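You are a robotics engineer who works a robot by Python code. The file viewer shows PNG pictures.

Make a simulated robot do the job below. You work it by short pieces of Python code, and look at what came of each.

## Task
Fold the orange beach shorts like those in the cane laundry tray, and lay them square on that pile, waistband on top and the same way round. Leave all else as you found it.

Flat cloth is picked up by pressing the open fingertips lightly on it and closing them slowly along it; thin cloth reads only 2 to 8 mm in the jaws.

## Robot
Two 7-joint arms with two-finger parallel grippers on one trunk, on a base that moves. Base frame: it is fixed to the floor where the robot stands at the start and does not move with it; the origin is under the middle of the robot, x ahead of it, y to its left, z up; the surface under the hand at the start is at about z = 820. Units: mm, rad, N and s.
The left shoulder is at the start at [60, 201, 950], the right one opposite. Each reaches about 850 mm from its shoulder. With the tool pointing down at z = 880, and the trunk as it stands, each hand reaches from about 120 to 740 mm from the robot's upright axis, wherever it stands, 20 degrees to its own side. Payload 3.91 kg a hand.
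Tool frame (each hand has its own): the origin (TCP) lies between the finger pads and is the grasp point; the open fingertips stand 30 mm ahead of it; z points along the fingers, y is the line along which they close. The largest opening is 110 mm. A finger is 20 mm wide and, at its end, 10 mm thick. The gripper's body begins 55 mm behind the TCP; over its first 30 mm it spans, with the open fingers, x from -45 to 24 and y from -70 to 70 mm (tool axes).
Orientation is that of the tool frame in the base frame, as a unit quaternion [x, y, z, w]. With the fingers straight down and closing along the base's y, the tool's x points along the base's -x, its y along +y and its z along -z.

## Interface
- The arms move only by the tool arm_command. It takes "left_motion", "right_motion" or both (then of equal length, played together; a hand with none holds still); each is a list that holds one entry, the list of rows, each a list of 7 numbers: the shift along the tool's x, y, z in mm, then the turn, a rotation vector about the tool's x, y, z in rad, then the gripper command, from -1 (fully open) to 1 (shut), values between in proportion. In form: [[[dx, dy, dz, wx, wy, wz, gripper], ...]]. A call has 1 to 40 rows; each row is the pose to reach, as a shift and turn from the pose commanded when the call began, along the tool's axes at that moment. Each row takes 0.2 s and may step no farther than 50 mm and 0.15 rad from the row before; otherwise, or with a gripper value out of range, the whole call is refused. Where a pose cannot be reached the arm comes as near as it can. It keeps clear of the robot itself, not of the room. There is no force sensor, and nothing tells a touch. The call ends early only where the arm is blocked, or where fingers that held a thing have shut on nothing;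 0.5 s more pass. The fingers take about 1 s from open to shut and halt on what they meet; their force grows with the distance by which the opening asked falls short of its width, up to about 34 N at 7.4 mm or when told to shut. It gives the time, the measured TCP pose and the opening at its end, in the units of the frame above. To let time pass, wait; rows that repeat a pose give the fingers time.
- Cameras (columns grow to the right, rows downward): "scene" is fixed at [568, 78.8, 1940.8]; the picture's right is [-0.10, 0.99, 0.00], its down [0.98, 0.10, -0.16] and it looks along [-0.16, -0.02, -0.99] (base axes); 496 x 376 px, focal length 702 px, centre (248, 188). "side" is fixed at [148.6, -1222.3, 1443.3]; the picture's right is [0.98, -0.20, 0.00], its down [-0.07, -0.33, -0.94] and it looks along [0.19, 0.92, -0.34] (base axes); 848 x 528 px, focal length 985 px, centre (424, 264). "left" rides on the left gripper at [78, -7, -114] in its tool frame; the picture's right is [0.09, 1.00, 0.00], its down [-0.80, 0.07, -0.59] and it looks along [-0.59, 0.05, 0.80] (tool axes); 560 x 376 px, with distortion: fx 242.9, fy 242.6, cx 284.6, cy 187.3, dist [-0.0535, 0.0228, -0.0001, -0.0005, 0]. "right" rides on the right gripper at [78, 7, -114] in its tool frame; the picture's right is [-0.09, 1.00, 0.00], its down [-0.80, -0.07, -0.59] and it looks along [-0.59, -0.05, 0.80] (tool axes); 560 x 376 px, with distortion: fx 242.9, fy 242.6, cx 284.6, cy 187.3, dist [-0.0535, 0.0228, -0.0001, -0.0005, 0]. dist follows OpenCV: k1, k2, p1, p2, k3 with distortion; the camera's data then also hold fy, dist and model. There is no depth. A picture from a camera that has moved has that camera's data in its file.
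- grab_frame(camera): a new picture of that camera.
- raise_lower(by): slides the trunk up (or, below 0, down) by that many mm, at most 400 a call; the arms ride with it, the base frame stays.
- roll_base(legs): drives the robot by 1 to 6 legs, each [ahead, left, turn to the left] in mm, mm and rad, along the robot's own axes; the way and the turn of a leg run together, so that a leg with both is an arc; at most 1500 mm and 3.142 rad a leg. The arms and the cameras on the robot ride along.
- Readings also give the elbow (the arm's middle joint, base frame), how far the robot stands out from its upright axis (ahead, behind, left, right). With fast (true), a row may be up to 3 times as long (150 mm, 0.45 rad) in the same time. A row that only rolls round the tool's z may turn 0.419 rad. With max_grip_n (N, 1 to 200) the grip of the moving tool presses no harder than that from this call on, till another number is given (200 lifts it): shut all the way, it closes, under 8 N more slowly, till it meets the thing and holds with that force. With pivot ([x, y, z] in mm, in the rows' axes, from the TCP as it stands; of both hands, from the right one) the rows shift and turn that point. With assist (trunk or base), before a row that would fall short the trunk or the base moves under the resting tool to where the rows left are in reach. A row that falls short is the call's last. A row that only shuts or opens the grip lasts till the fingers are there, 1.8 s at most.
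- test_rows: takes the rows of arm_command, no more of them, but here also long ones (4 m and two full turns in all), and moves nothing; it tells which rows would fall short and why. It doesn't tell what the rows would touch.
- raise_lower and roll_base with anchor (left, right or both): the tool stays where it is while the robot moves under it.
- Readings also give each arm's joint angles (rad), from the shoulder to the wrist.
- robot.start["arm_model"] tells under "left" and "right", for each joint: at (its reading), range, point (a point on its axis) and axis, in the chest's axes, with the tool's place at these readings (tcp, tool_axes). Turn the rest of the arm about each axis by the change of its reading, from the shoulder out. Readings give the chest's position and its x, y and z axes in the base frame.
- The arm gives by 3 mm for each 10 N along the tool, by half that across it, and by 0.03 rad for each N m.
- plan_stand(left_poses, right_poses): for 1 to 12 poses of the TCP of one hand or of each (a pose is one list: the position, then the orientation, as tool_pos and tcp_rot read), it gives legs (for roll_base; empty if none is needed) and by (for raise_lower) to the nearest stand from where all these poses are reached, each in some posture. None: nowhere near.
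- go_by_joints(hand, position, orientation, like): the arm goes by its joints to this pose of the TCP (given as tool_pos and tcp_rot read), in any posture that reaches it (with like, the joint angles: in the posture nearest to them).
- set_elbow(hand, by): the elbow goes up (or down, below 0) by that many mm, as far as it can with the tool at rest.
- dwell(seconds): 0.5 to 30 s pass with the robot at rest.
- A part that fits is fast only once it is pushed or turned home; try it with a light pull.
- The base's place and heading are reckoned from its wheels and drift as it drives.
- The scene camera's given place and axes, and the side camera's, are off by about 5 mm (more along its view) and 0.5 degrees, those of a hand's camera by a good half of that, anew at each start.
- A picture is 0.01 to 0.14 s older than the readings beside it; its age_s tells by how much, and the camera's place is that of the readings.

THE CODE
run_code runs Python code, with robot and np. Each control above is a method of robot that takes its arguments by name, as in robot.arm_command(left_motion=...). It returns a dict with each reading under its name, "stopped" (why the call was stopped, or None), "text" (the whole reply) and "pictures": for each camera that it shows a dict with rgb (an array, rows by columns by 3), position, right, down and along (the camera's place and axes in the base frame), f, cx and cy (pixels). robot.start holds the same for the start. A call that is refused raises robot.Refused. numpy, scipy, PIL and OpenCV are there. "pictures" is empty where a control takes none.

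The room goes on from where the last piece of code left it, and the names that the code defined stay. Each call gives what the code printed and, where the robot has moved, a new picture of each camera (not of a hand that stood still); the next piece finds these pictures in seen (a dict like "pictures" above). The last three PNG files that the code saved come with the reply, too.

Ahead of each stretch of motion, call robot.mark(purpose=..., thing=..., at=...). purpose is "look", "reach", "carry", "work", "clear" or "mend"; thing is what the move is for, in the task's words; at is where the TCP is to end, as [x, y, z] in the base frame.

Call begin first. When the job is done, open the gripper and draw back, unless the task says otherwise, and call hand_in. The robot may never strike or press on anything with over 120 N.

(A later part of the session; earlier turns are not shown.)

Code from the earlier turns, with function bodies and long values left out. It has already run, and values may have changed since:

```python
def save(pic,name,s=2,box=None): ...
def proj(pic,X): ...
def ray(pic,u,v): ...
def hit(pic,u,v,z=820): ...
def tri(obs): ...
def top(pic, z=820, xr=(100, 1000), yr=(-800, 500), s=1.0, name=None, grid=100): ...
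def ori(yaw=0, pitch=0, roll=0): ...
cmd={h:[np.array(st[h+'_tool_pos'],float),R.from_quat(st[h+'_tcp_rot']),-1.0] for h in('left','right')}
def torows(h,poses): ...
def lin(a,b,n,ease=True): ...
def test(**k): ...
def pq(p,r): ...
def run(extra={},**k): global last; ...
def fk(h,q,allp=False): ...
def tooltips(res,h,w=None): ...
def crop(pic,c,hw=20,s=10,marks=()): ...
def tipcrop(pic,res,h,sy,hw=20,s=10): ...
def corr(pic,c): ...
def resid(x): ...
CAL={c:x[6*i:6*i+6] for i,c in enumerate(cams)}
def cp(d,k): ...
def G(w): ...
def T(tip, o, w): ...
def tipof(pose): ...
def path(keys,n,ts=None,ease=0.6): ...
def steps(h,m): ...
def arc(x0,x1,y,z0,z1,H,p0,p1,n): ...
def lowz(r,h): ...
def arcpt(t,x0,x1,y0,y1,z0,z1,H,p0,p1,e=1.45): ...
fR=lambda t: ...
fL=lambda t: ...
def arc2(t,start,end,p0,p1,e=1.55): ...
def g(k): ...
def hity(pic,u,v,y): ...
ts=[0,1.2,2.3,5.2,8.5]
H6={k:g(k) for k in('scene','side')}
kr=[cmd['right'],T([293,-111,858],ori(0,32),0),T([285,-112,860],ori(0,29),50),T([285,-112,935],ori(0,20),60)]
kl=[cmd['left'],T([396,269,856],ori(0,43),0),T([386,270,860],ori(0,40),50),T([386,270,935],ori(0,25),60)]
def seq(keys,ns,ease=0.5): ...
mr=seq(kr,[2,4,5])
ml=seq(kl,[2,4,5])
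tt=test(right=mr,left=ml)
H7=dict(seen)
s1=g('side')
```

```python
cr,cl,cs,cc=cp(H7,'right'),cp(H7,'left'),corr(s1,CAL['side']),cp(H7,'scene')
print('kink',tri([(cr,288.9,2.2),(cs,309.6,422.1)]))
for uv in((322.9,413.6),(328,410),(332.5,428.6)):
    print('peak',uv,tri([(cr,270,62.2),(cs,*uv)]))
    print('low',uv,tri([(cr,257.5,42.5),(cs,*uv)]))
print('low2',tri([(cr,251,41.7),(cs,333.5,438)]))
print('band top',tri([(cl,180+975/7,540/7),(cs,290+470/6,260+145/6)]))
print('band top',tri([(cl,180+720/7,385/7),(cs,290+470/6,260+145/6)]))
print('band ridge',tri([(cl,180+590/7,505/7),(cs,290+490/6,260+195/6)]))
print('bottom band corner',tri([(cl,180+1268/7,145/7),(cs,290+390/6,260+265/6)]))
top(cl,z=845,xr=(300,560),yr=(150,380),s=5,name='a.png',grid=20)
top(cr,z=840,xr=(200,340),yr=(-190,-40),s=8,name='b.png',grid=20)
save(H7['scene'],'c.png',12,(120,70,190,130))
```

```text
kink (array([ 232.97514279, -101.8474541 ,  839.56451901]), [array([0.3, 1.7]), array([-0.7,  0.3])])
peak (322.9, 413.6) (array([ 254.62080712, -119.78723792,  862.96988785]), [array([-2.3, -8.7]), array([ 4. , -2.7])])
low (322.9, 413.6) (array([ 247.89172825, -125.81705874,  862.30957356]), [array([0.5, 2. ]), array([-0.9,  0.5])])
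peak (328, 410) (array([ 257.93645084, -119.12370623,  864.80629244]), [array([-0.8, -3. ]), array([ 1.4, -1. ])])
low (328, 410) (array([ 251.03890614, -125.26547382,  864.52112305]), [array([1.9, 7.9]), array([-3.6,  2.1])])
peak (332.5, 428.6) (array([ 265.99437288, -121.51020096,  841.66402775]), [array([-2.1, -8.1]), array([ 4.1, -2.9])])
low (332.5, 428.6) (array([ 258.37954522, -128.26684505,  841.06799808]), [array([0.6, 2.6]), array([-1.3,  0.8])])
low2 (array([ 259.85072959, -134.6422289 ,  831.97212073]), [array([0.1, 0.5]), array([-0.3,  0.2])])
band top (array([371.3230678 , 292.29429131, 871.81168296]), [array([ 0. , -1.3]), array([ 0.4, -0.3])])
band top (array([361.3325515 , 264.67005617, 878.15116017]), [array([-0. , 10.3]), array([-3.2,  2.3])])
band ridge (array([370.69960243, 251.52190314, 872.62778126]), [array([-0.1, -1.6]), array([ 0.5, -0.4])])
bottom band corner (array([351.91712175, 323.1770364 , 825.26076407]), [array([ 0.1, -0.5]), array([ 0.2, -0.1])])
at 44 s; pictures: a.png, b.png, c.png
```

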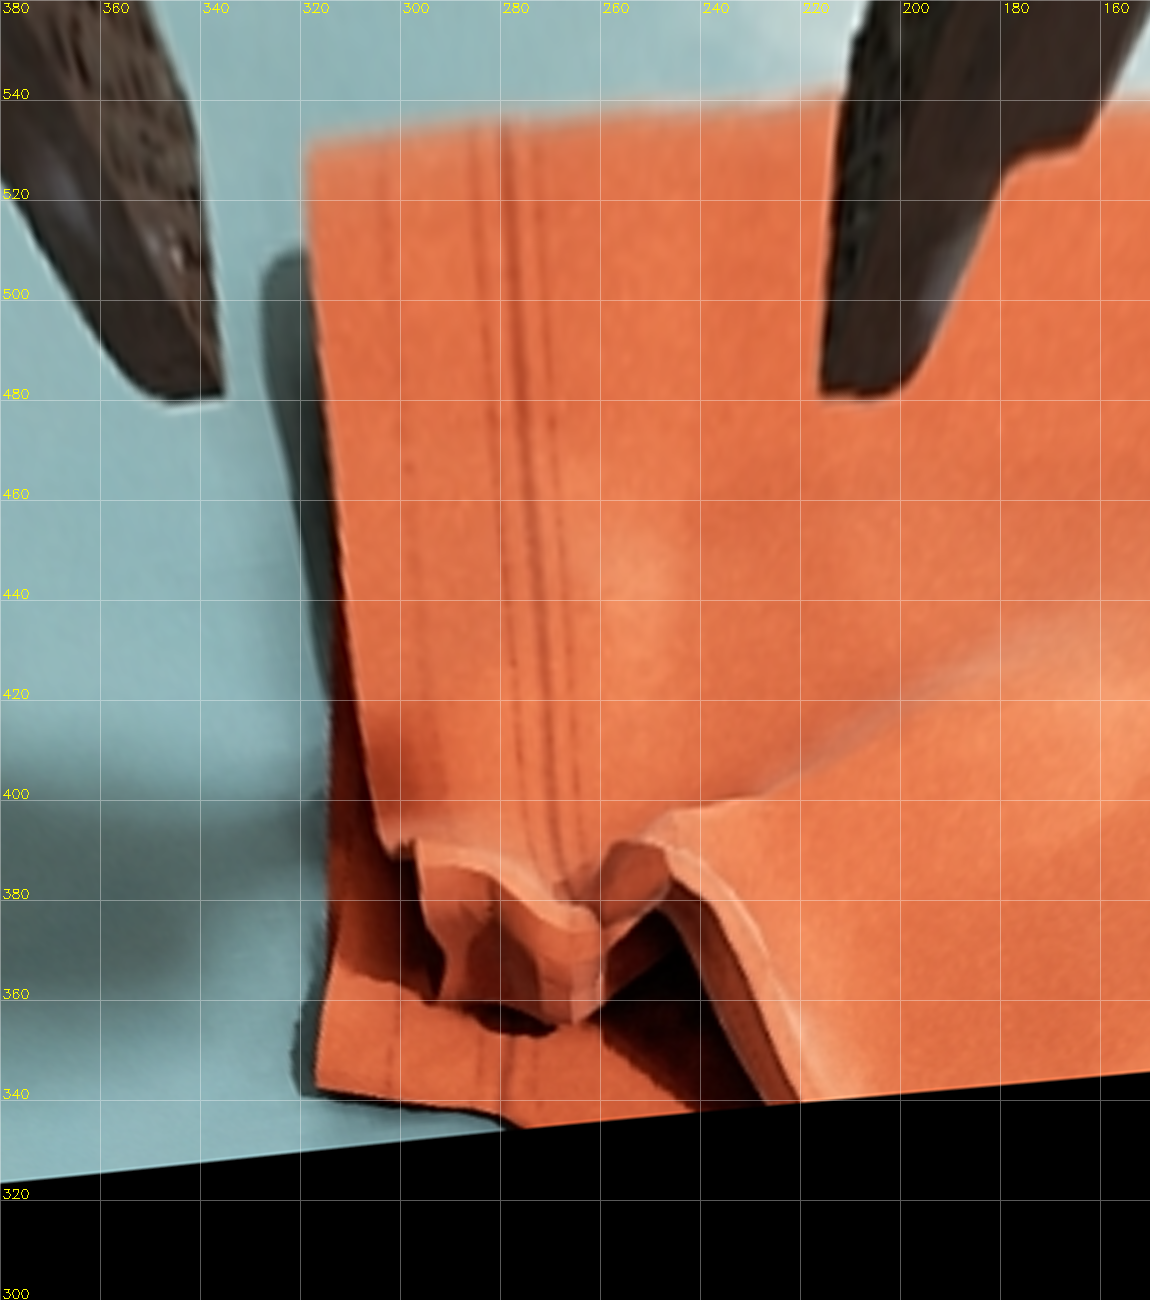

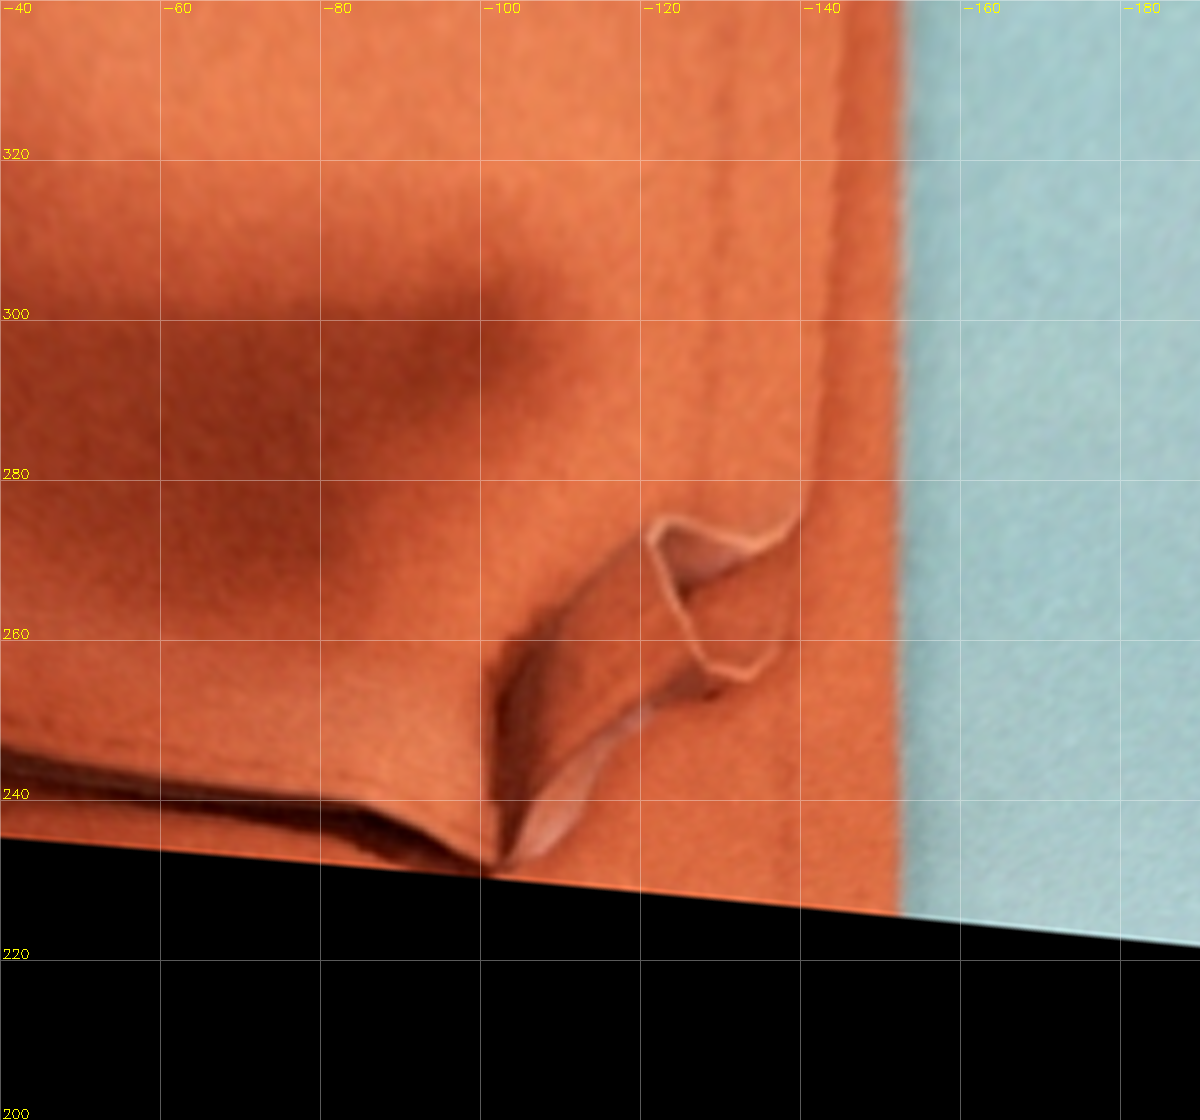

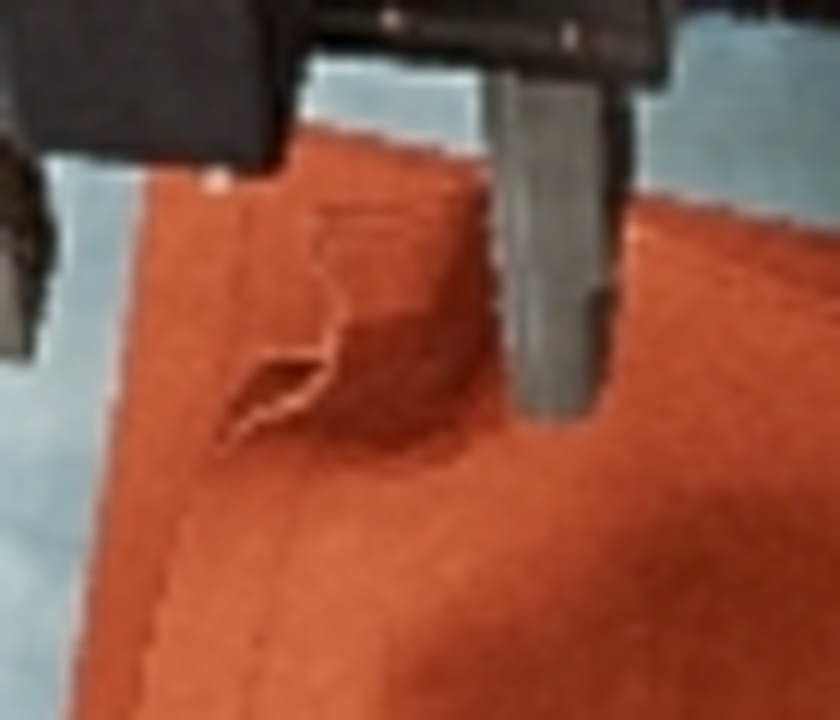

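```python
kr=[cmd['right'],T([290,-88,870],ori(0,14),14),T([282,-96,839],ori(0,12),14),T([250,-126,834],ori(0,8),14),T([220,-158,833],ori(0,3),14),T([225,-170,865],ori(0,0),14),T([270,-165,930],ori(0,5),30)]
kl=[cmd['left'],T([425,258,885],ori(0,25),20),T([415,263,847],ori(0,25),20),T([375,281,841],ori(0,25),20),T([335,300,839],ori(0,22),20),T([328,310,872],ori(0,18),20),T([360,315,940],ori(0,12),30)]
ts=[0,4,7,11,15,17.5,21]
mr=path(kr,21,ts,ease=0.15); ml=path(kl,21,ts,ease=0.15)
robot.mark(purpose='mend',thing='orange beach shorts: smooth the two turned-up corners',at=list(map(float,kr[4][0])))
tt=test(right=mr,left=ml); print(tt,steps('right',mr),steps('left',ml))
if tt.startswith('every'):
    r=run(right=mr,left=ml)
    H8={k:g(k) for k in('scene','side')}
    top(cp(H8,'scene'),z=830,xr=(180,620),yr=(-230,400),s=2.5,name='a.png',grid=50)
    save(H8['side'],'b.png',6,(290,260,550,470))
```

```text
every row is in reach (np.float64(23.6), 0.039) (np.float64(23.9), 0.031)
right pos [267.1, -165.2, 960.2] err [-0.3 -0.2  0.3] rot err [-0.002 -0.001  0.004] w 30.4 elbow [18.0, -359.0, 1246.0] q [-0.834, -0.187, -0.276, 2.227, -0.417, 1.239, 0.714]
left pos [352.8, 314.1, 970.5] err [-1.  -0.9  1.2] rot err [-0.002 -0.001 -0.   ] w 29.9 elbow [10.0, 335.0, 1257.0] q [-0.384, -0.161, -0.442, 2.0, -0.45, 1.082, 0.073]
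t 48.6 stopped None chest [0.5, 0.1, 950.0]
at 49 s; pictures: scene, right, left, side, a.png, b.png
```

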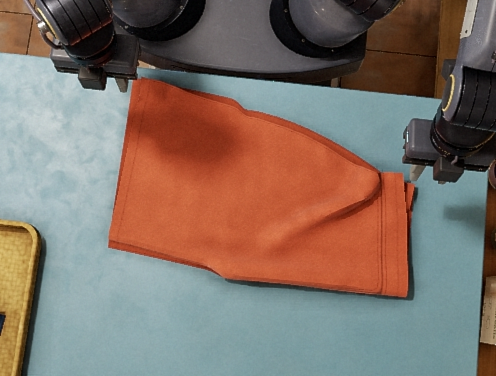

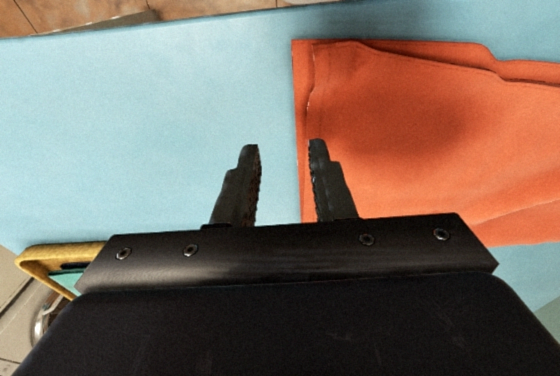

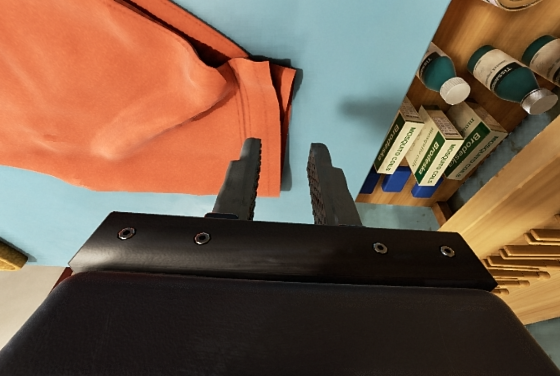

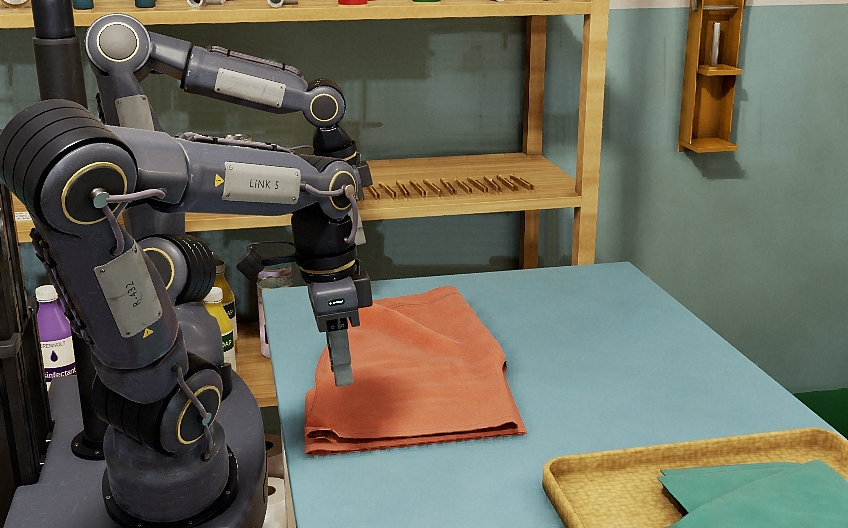

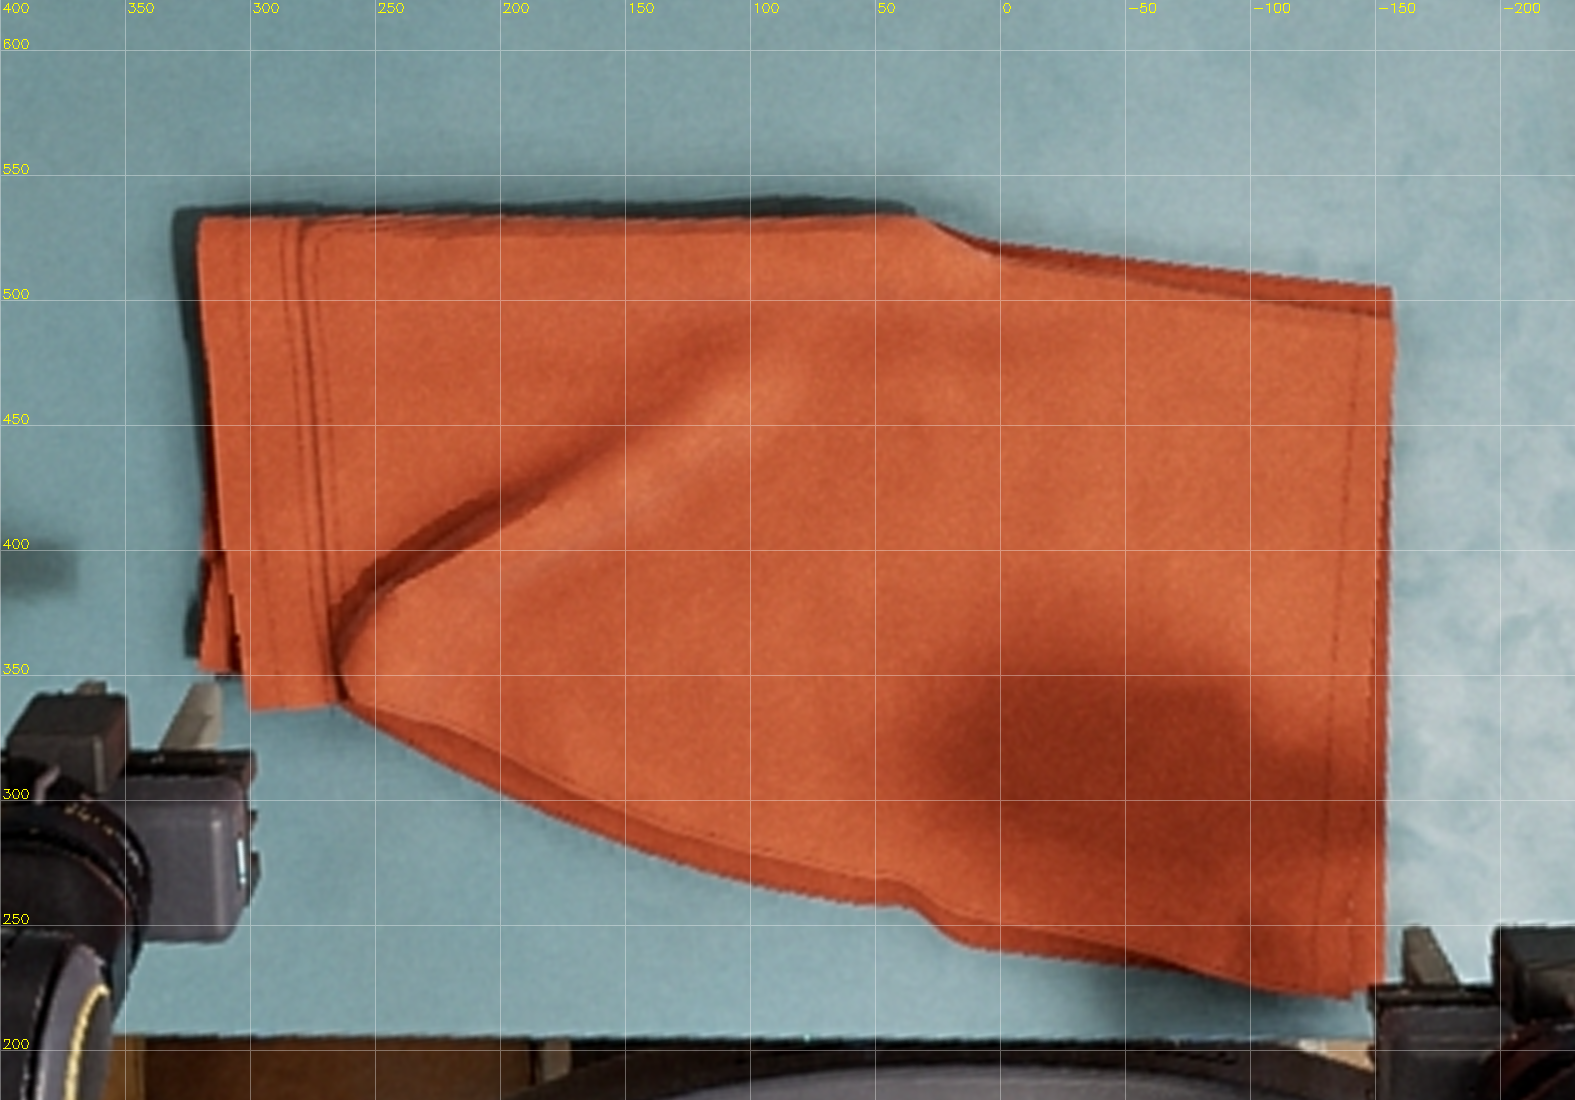

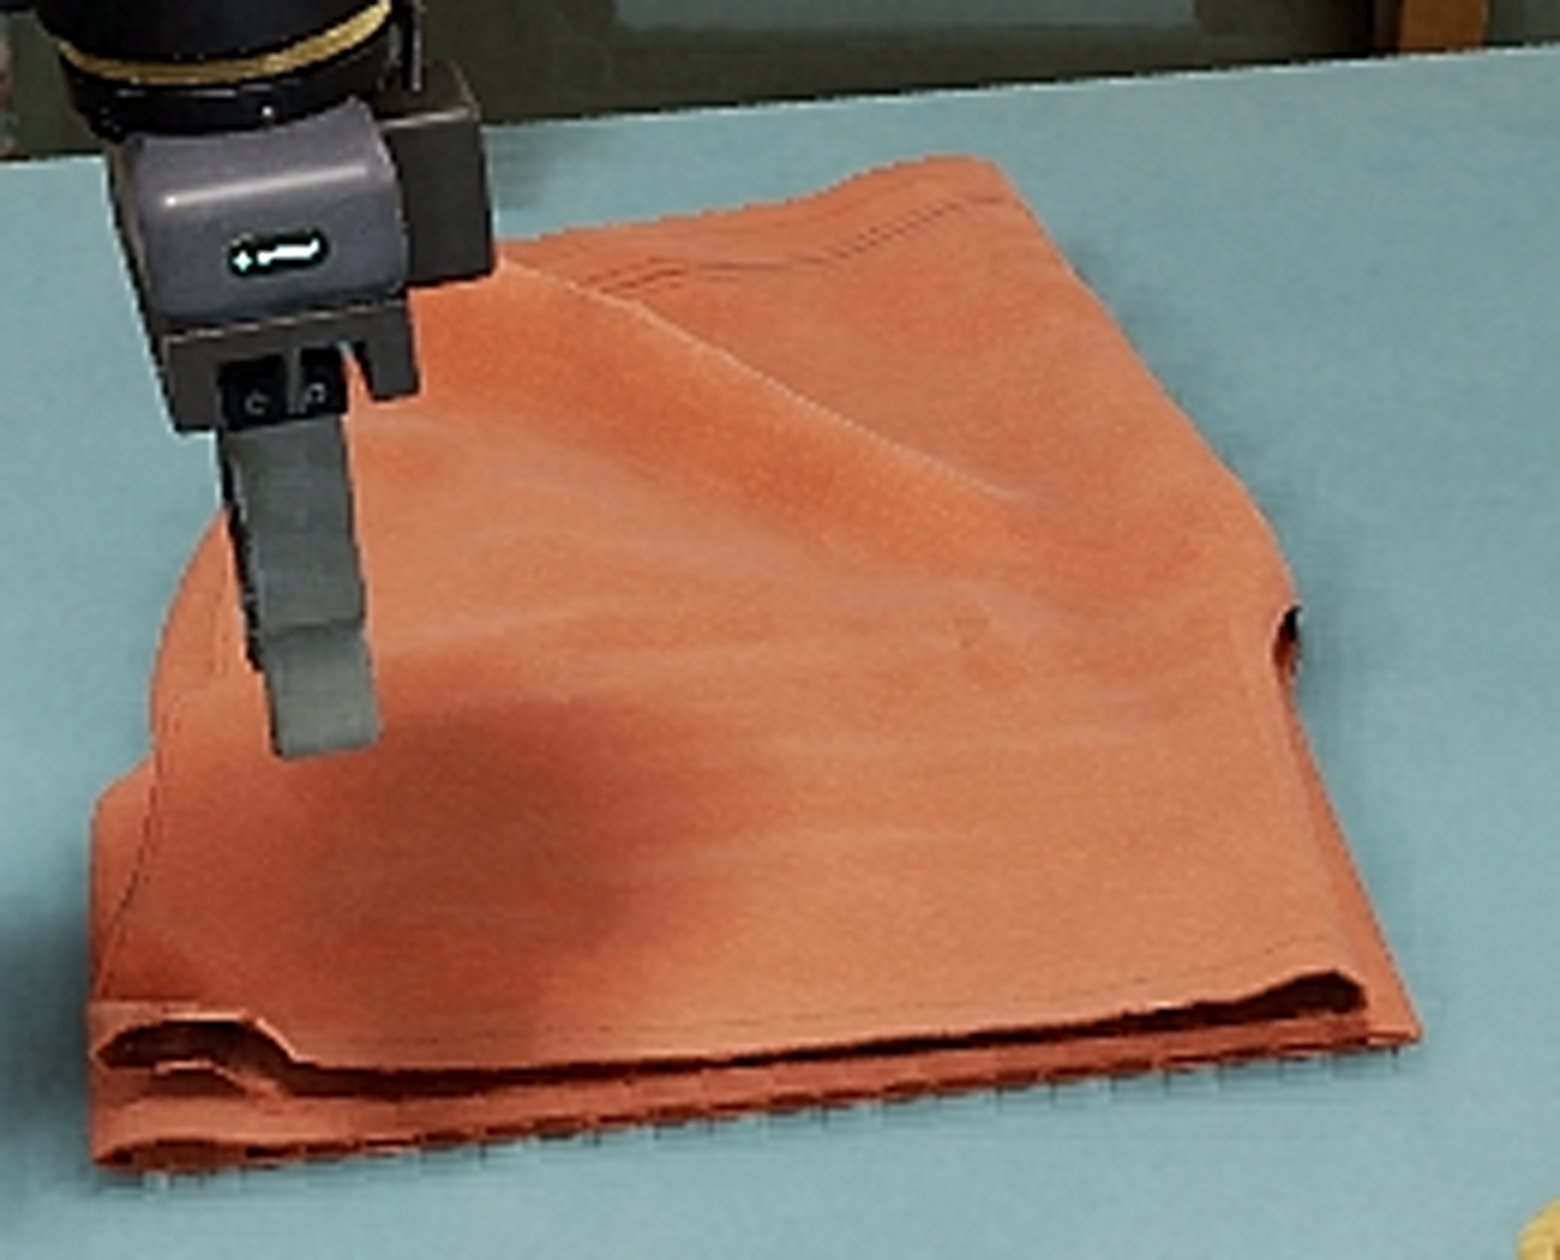

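```python
oV=ori(0,0); g2=np.array([438,265,824.3])
mr=path([cmd['right'],T([385,90,945],ori(0,2),55),T([432,245,900],oV,62),T([438,265,862],oV,62)],17,ease=0.7)
ml=path([cmd['left'],T([238,345,965],ori(0,0),50)],9,ease=0.8); ml=ml+[ml[-1]]*8
def fold2(t,y0=243,y1=-145,z0=826,z1=856,YC=45,H=1015):
    th=np.pi*t; c,s=np.cos(th),np.sin(th); e=1.4 if c>0 else 1.12
    k=(abs(c)**e+abs(s)**e)**(-1/e); zb=z0 if c>0 else z1
    return T([438,YC+k*c*((y0-YC) if c>0 else (YC-y1)),zb+k*s*(H-zb)],ori(0,0,40*max(0,(t-0.4)/0.6)),0)
f=[T(g2,oV,62)]+[fold2(t) for t in np.linspace(0,1,12)]
print(test(right=mr+f,left=ml+[ml[-1]]*len(f)))
tt=test(right=mr,left=ml); print(tt,steps('right',mr),steps('left',ml))
if tt.startswith('every'):
    robot.mark(purpose='reach',thing='waistband of the orange beach shorts',at=list(map(float,T(g2,oV,62)[0])))
    r=run(right=mr,left=ml)
```

```text
every row is in reach
every row is in reach (np.float64(40.6), 0.01) (np.float64(19.0), 0.032)
right pos [437.3, 264.6, 893.4] err [-0.7 -0.4  1.4] rot err [-0.002 -0.006 -0.002] w 61.6 elbow [250.0, 14.0, 1130.0] q [-0.946, 1.288, -0.101, 0.658, -0.12, 1.47, 0.934]
left pos [236.7, 344.4, 995.8] err [-1.3 -0.6  0.8] rot err [-0.004  0.002 -0.002] w 48.9 elbow [-75.0, 352.0, 1222.0] q [-0.342, -0.44, -0.384, 2.053, -0.508, 1.508, 0.026]
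t 53.2 stopped None chest [1.0, 1.6, 950.6]
at 53 s; pictures: scene, right, left, side
```

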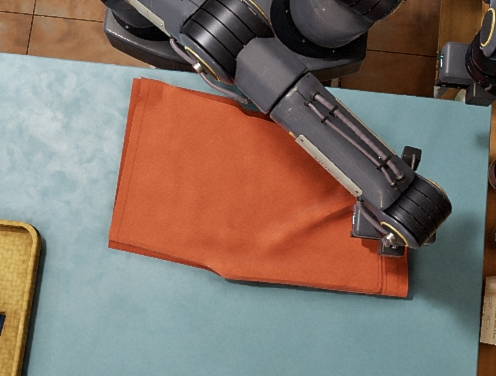

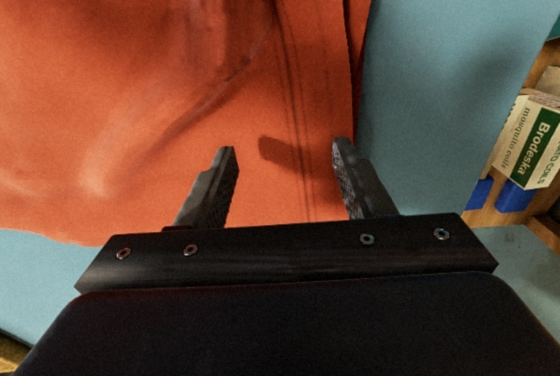

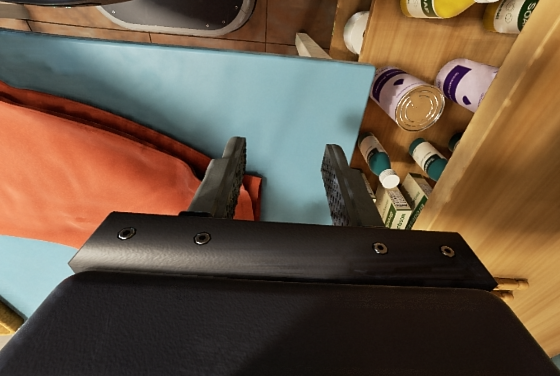

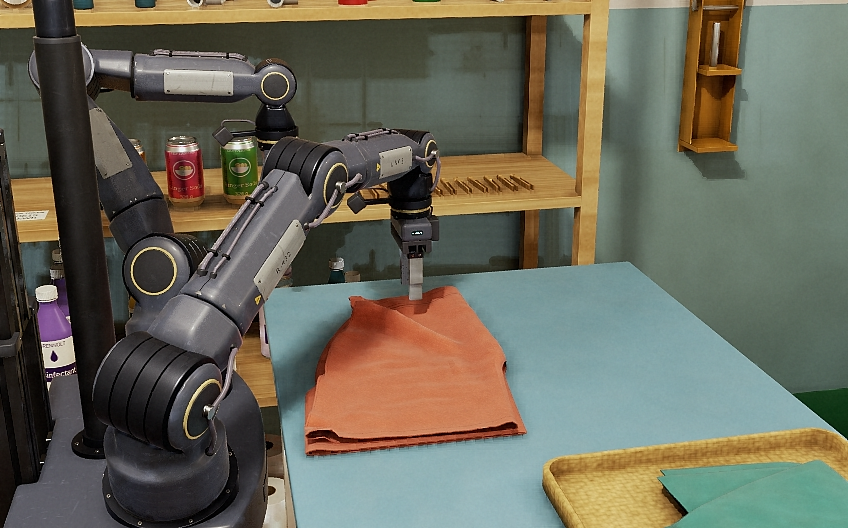

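```python
H9=dict(seen)
mr=path([cmd['right'],T(g2,oV,62)],6,ease=0.8)
r=run(right=mr); print(lowz(r,'right'))
save(H9['left'],'a.png',5,(0,0,380,110))
```

```text
right pos [437.3, 264.8, 857.1] err [-0.7 -0.2  2.8] rot err [ 0.002 -0.006 -0.002] w 61.6 elbow [254.0, 16.0, 1122.0] q [-0.937, 1.312, -0.103, 0.73, -0.122, 1.374, 0.937]
t 54.6 stopped None chest [0.8, 1.5, 950.7]
[np.float64(827.0), np.float64(827.1)]
at 55 s; pictures: scene, right, side, a.png
```

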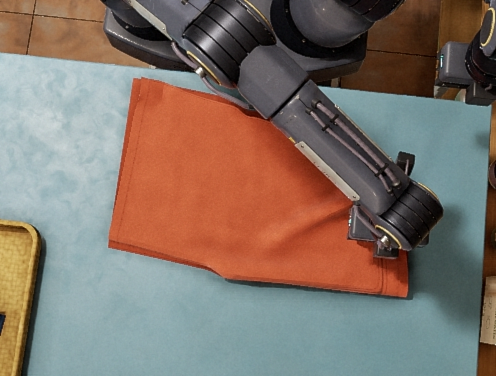

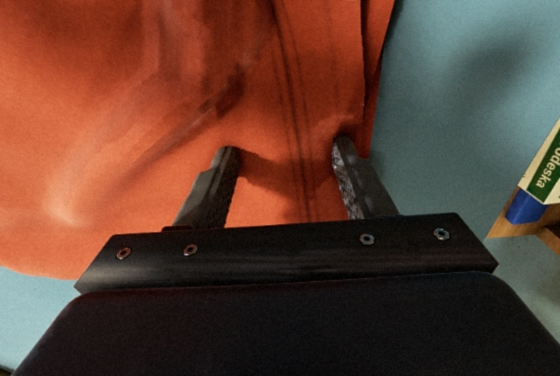

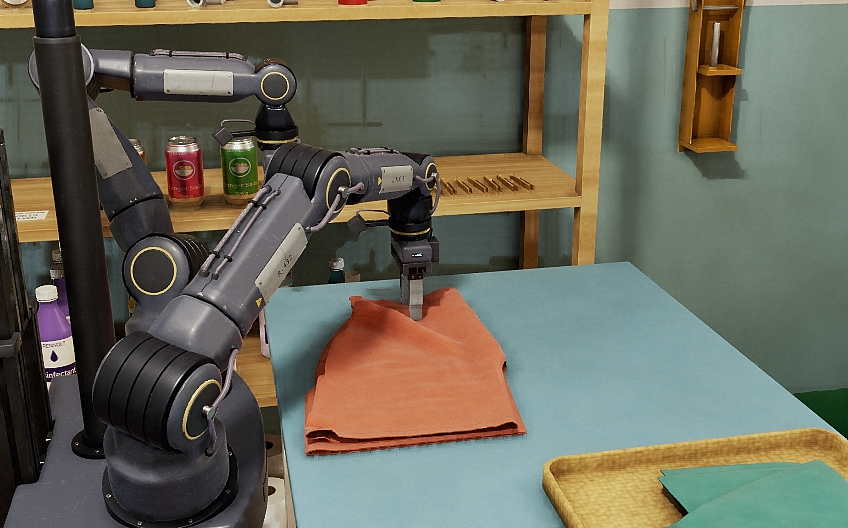

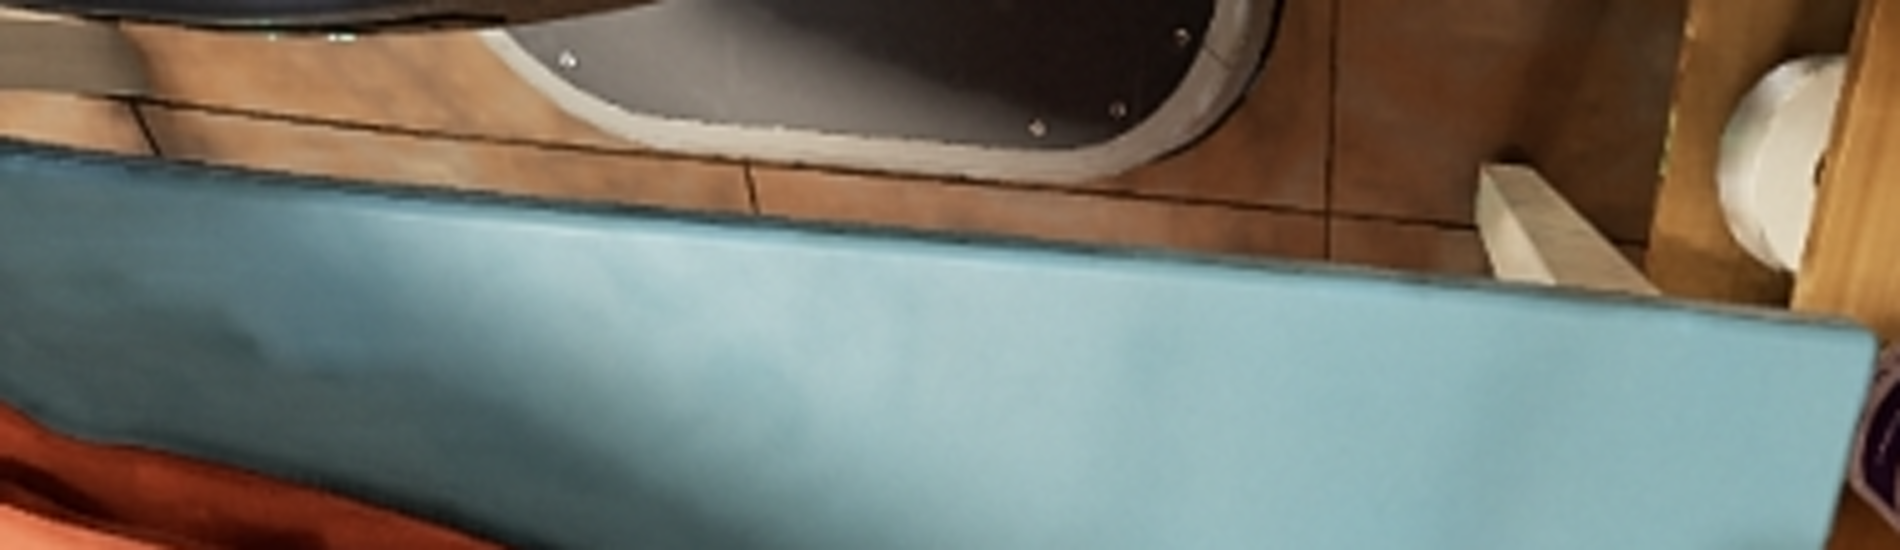

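```python
ws=[56,50,44,38,32,26,20,0,0,0]; sh=[0,3,6,9,12,15,18,20,21,21]
mr=[T(g2+[0,-s,-0.8],oV,w) for w,s in zip(ws,sh)]
r=run(right=mr,extra=dict(max_grip_n=26)); print(lowz(r,'right'))
```

```text
right pos [437.4, 244.4, 856.9] err [-0.6  0.4  3.4] rot err [ 0.008 -0.006  0.   ] w 9.6 elbow [253.0, -0.0, 1141.0] q [-0.922, 1.239, -0.105, 0.86, -0.126, 1.304, 0.922]
t 57.2 stopped None chest [0.9, 1.5, 950.6]
[np.float64(826.7), np.float64(826.9)]
at 57 s; pictures: scene, right, side
```

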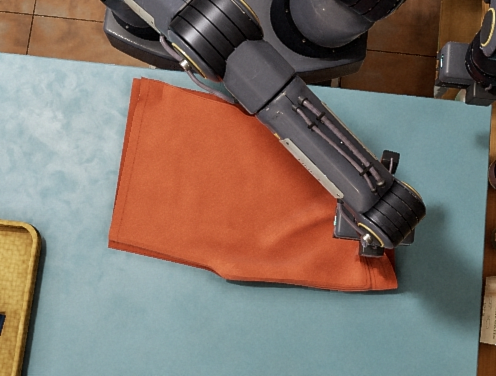

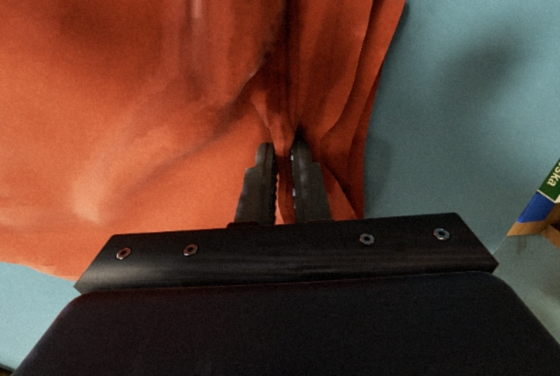

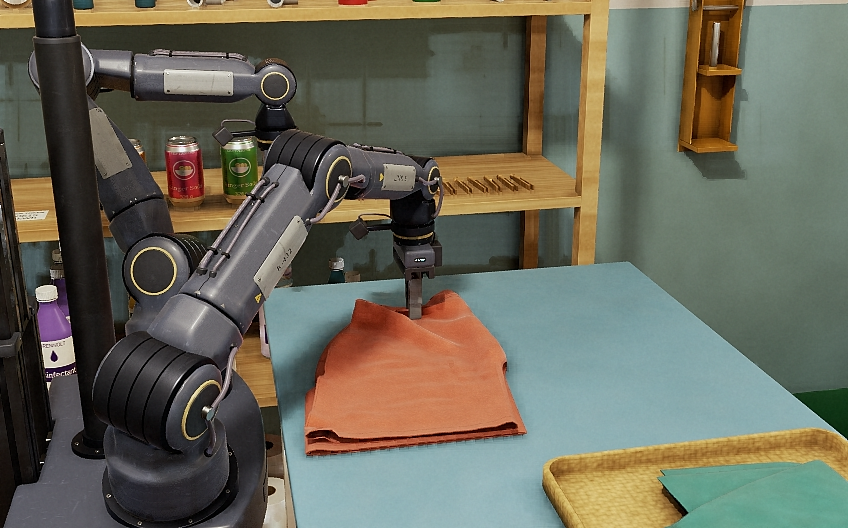

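```python
H10=dict(seen)
save(H10['right'],'a.png',6,(200,0,440,230)); save(g('left'),'b.png',7,(130,120,330,240)); save(H10['side'],'c.png',10,(335,270,485,350))
```

```text
at 57 s; pictures: a.png, b.png, c.png
```

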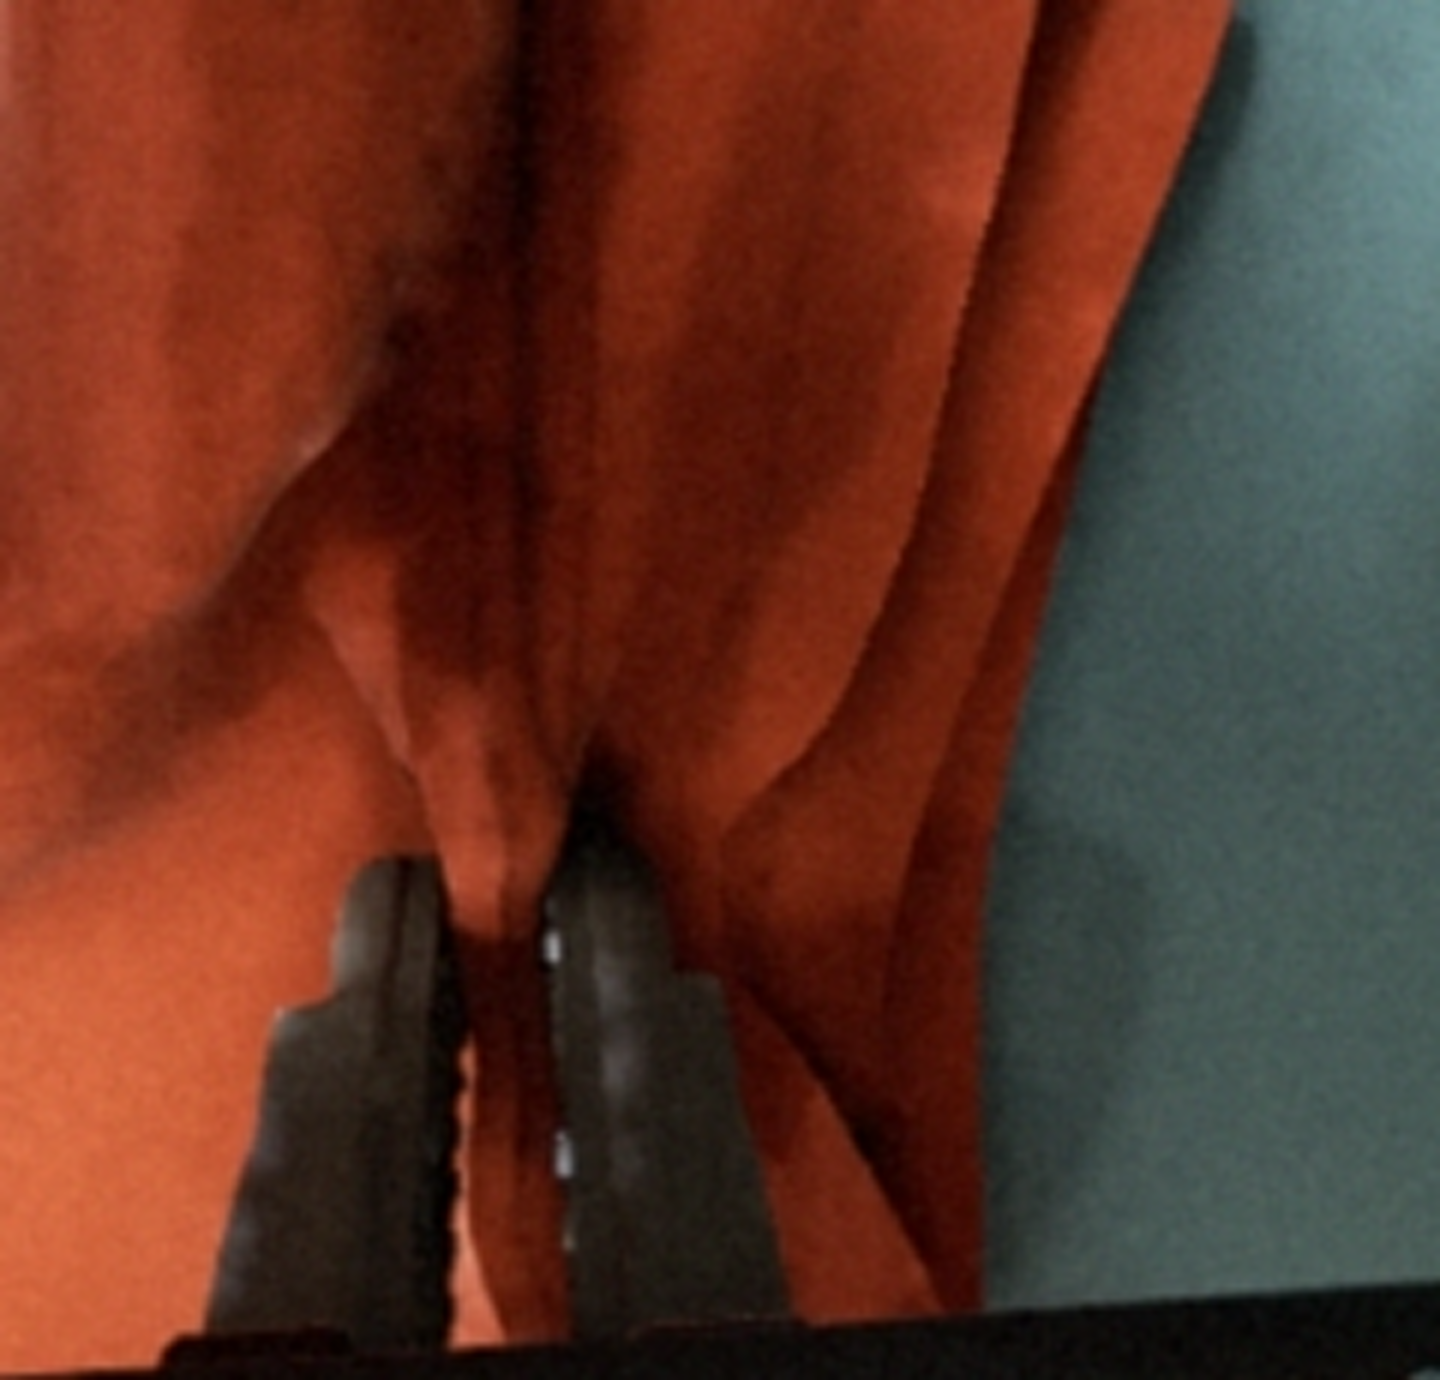

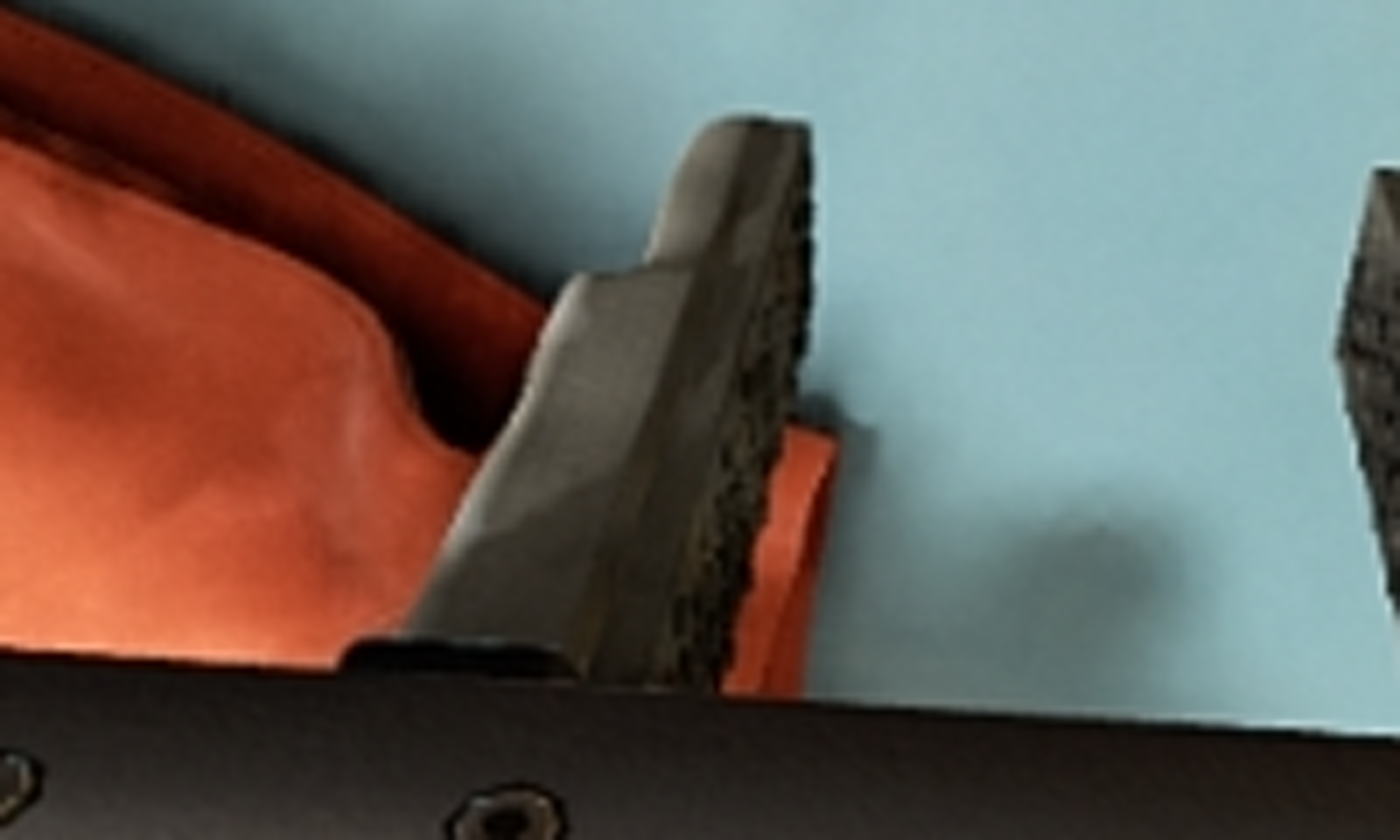

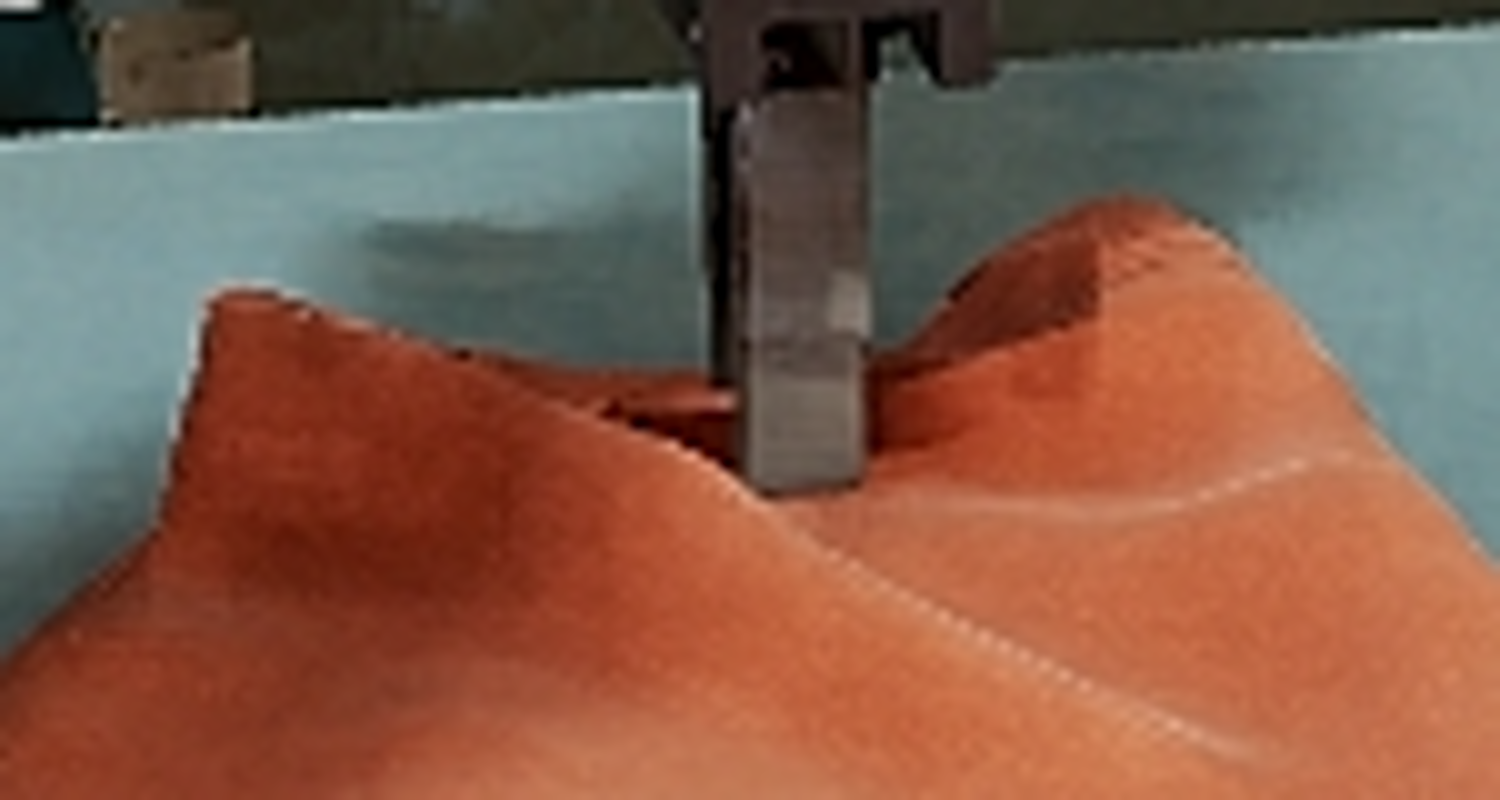

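```python
def E(inner,w,phi,yaw=0,axis='y'):
    """edge pinch pose: 'inner' = point of the inner (tool -y) finger's pad tip edge; phi>0 lowers the outer (+y) finger"""
    o=ori(yaw,0,-phi); tip=np.array(inner,float)+o.apply([0,w/2,0])
    return T(tip,o,w)
robot.mark(purpose='mend',thing='waistband of the orange beach shorts: grip anew over its edge',at=list(map(float,E([438,268,826],62,6)[0])))
ws=[20,28,36,44,52,60,64,64]; sh=[21,19,15,11,7,3,0,-1]
mr=[T(g2+[0,-s,0.5],oV,w) for w,s in zip(ws,sh)]
mr+=path([mr[-1],E([438,240,839],64,1),E([438,268,842],64,6)],6,ts=[0,1,2.5],ease=0.3)
print(steps('right',mr),test(right=mr))
r=run(right=mr); print(lowz(r,'right'))
H11={k:g(k) for k in('right','side')}
save(H11['right'],'a.png',6,(170,0,410,230))
top(cp(H11,'right'),z=826,xr=(340,520),yr=(200,380),s=6,name='b.png',grid=20);
```

```text
(np.float64(10.0), 0.029) right hand would fall short: row 14 (row 14: joint 4 at its end (1 is at the shoulder); short by 6.0 mm and 0.017 rad; the last pose is in reach with the trunk moved by 50.0 mm; with assist the robot looks for a place from which the rows are in reach)
right pos [437.1, 298.1, 869.8] err [-0.9 -4.9  1.3] rot err [ 0.017 -0.004  0.   ] w 64.2 elbow [255.0, 65.0, 1022.0] q [-0.955, 1.641, -0.063, 0.044, -0.199, 1.81, 0.934]
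t 60.5 stopped None chest [1.1, 1.9, 949.4]
[np.float64(842.7), np.float64(836.2)]
at 60 s; pictures: scene, right, side, a.png, b.png
```

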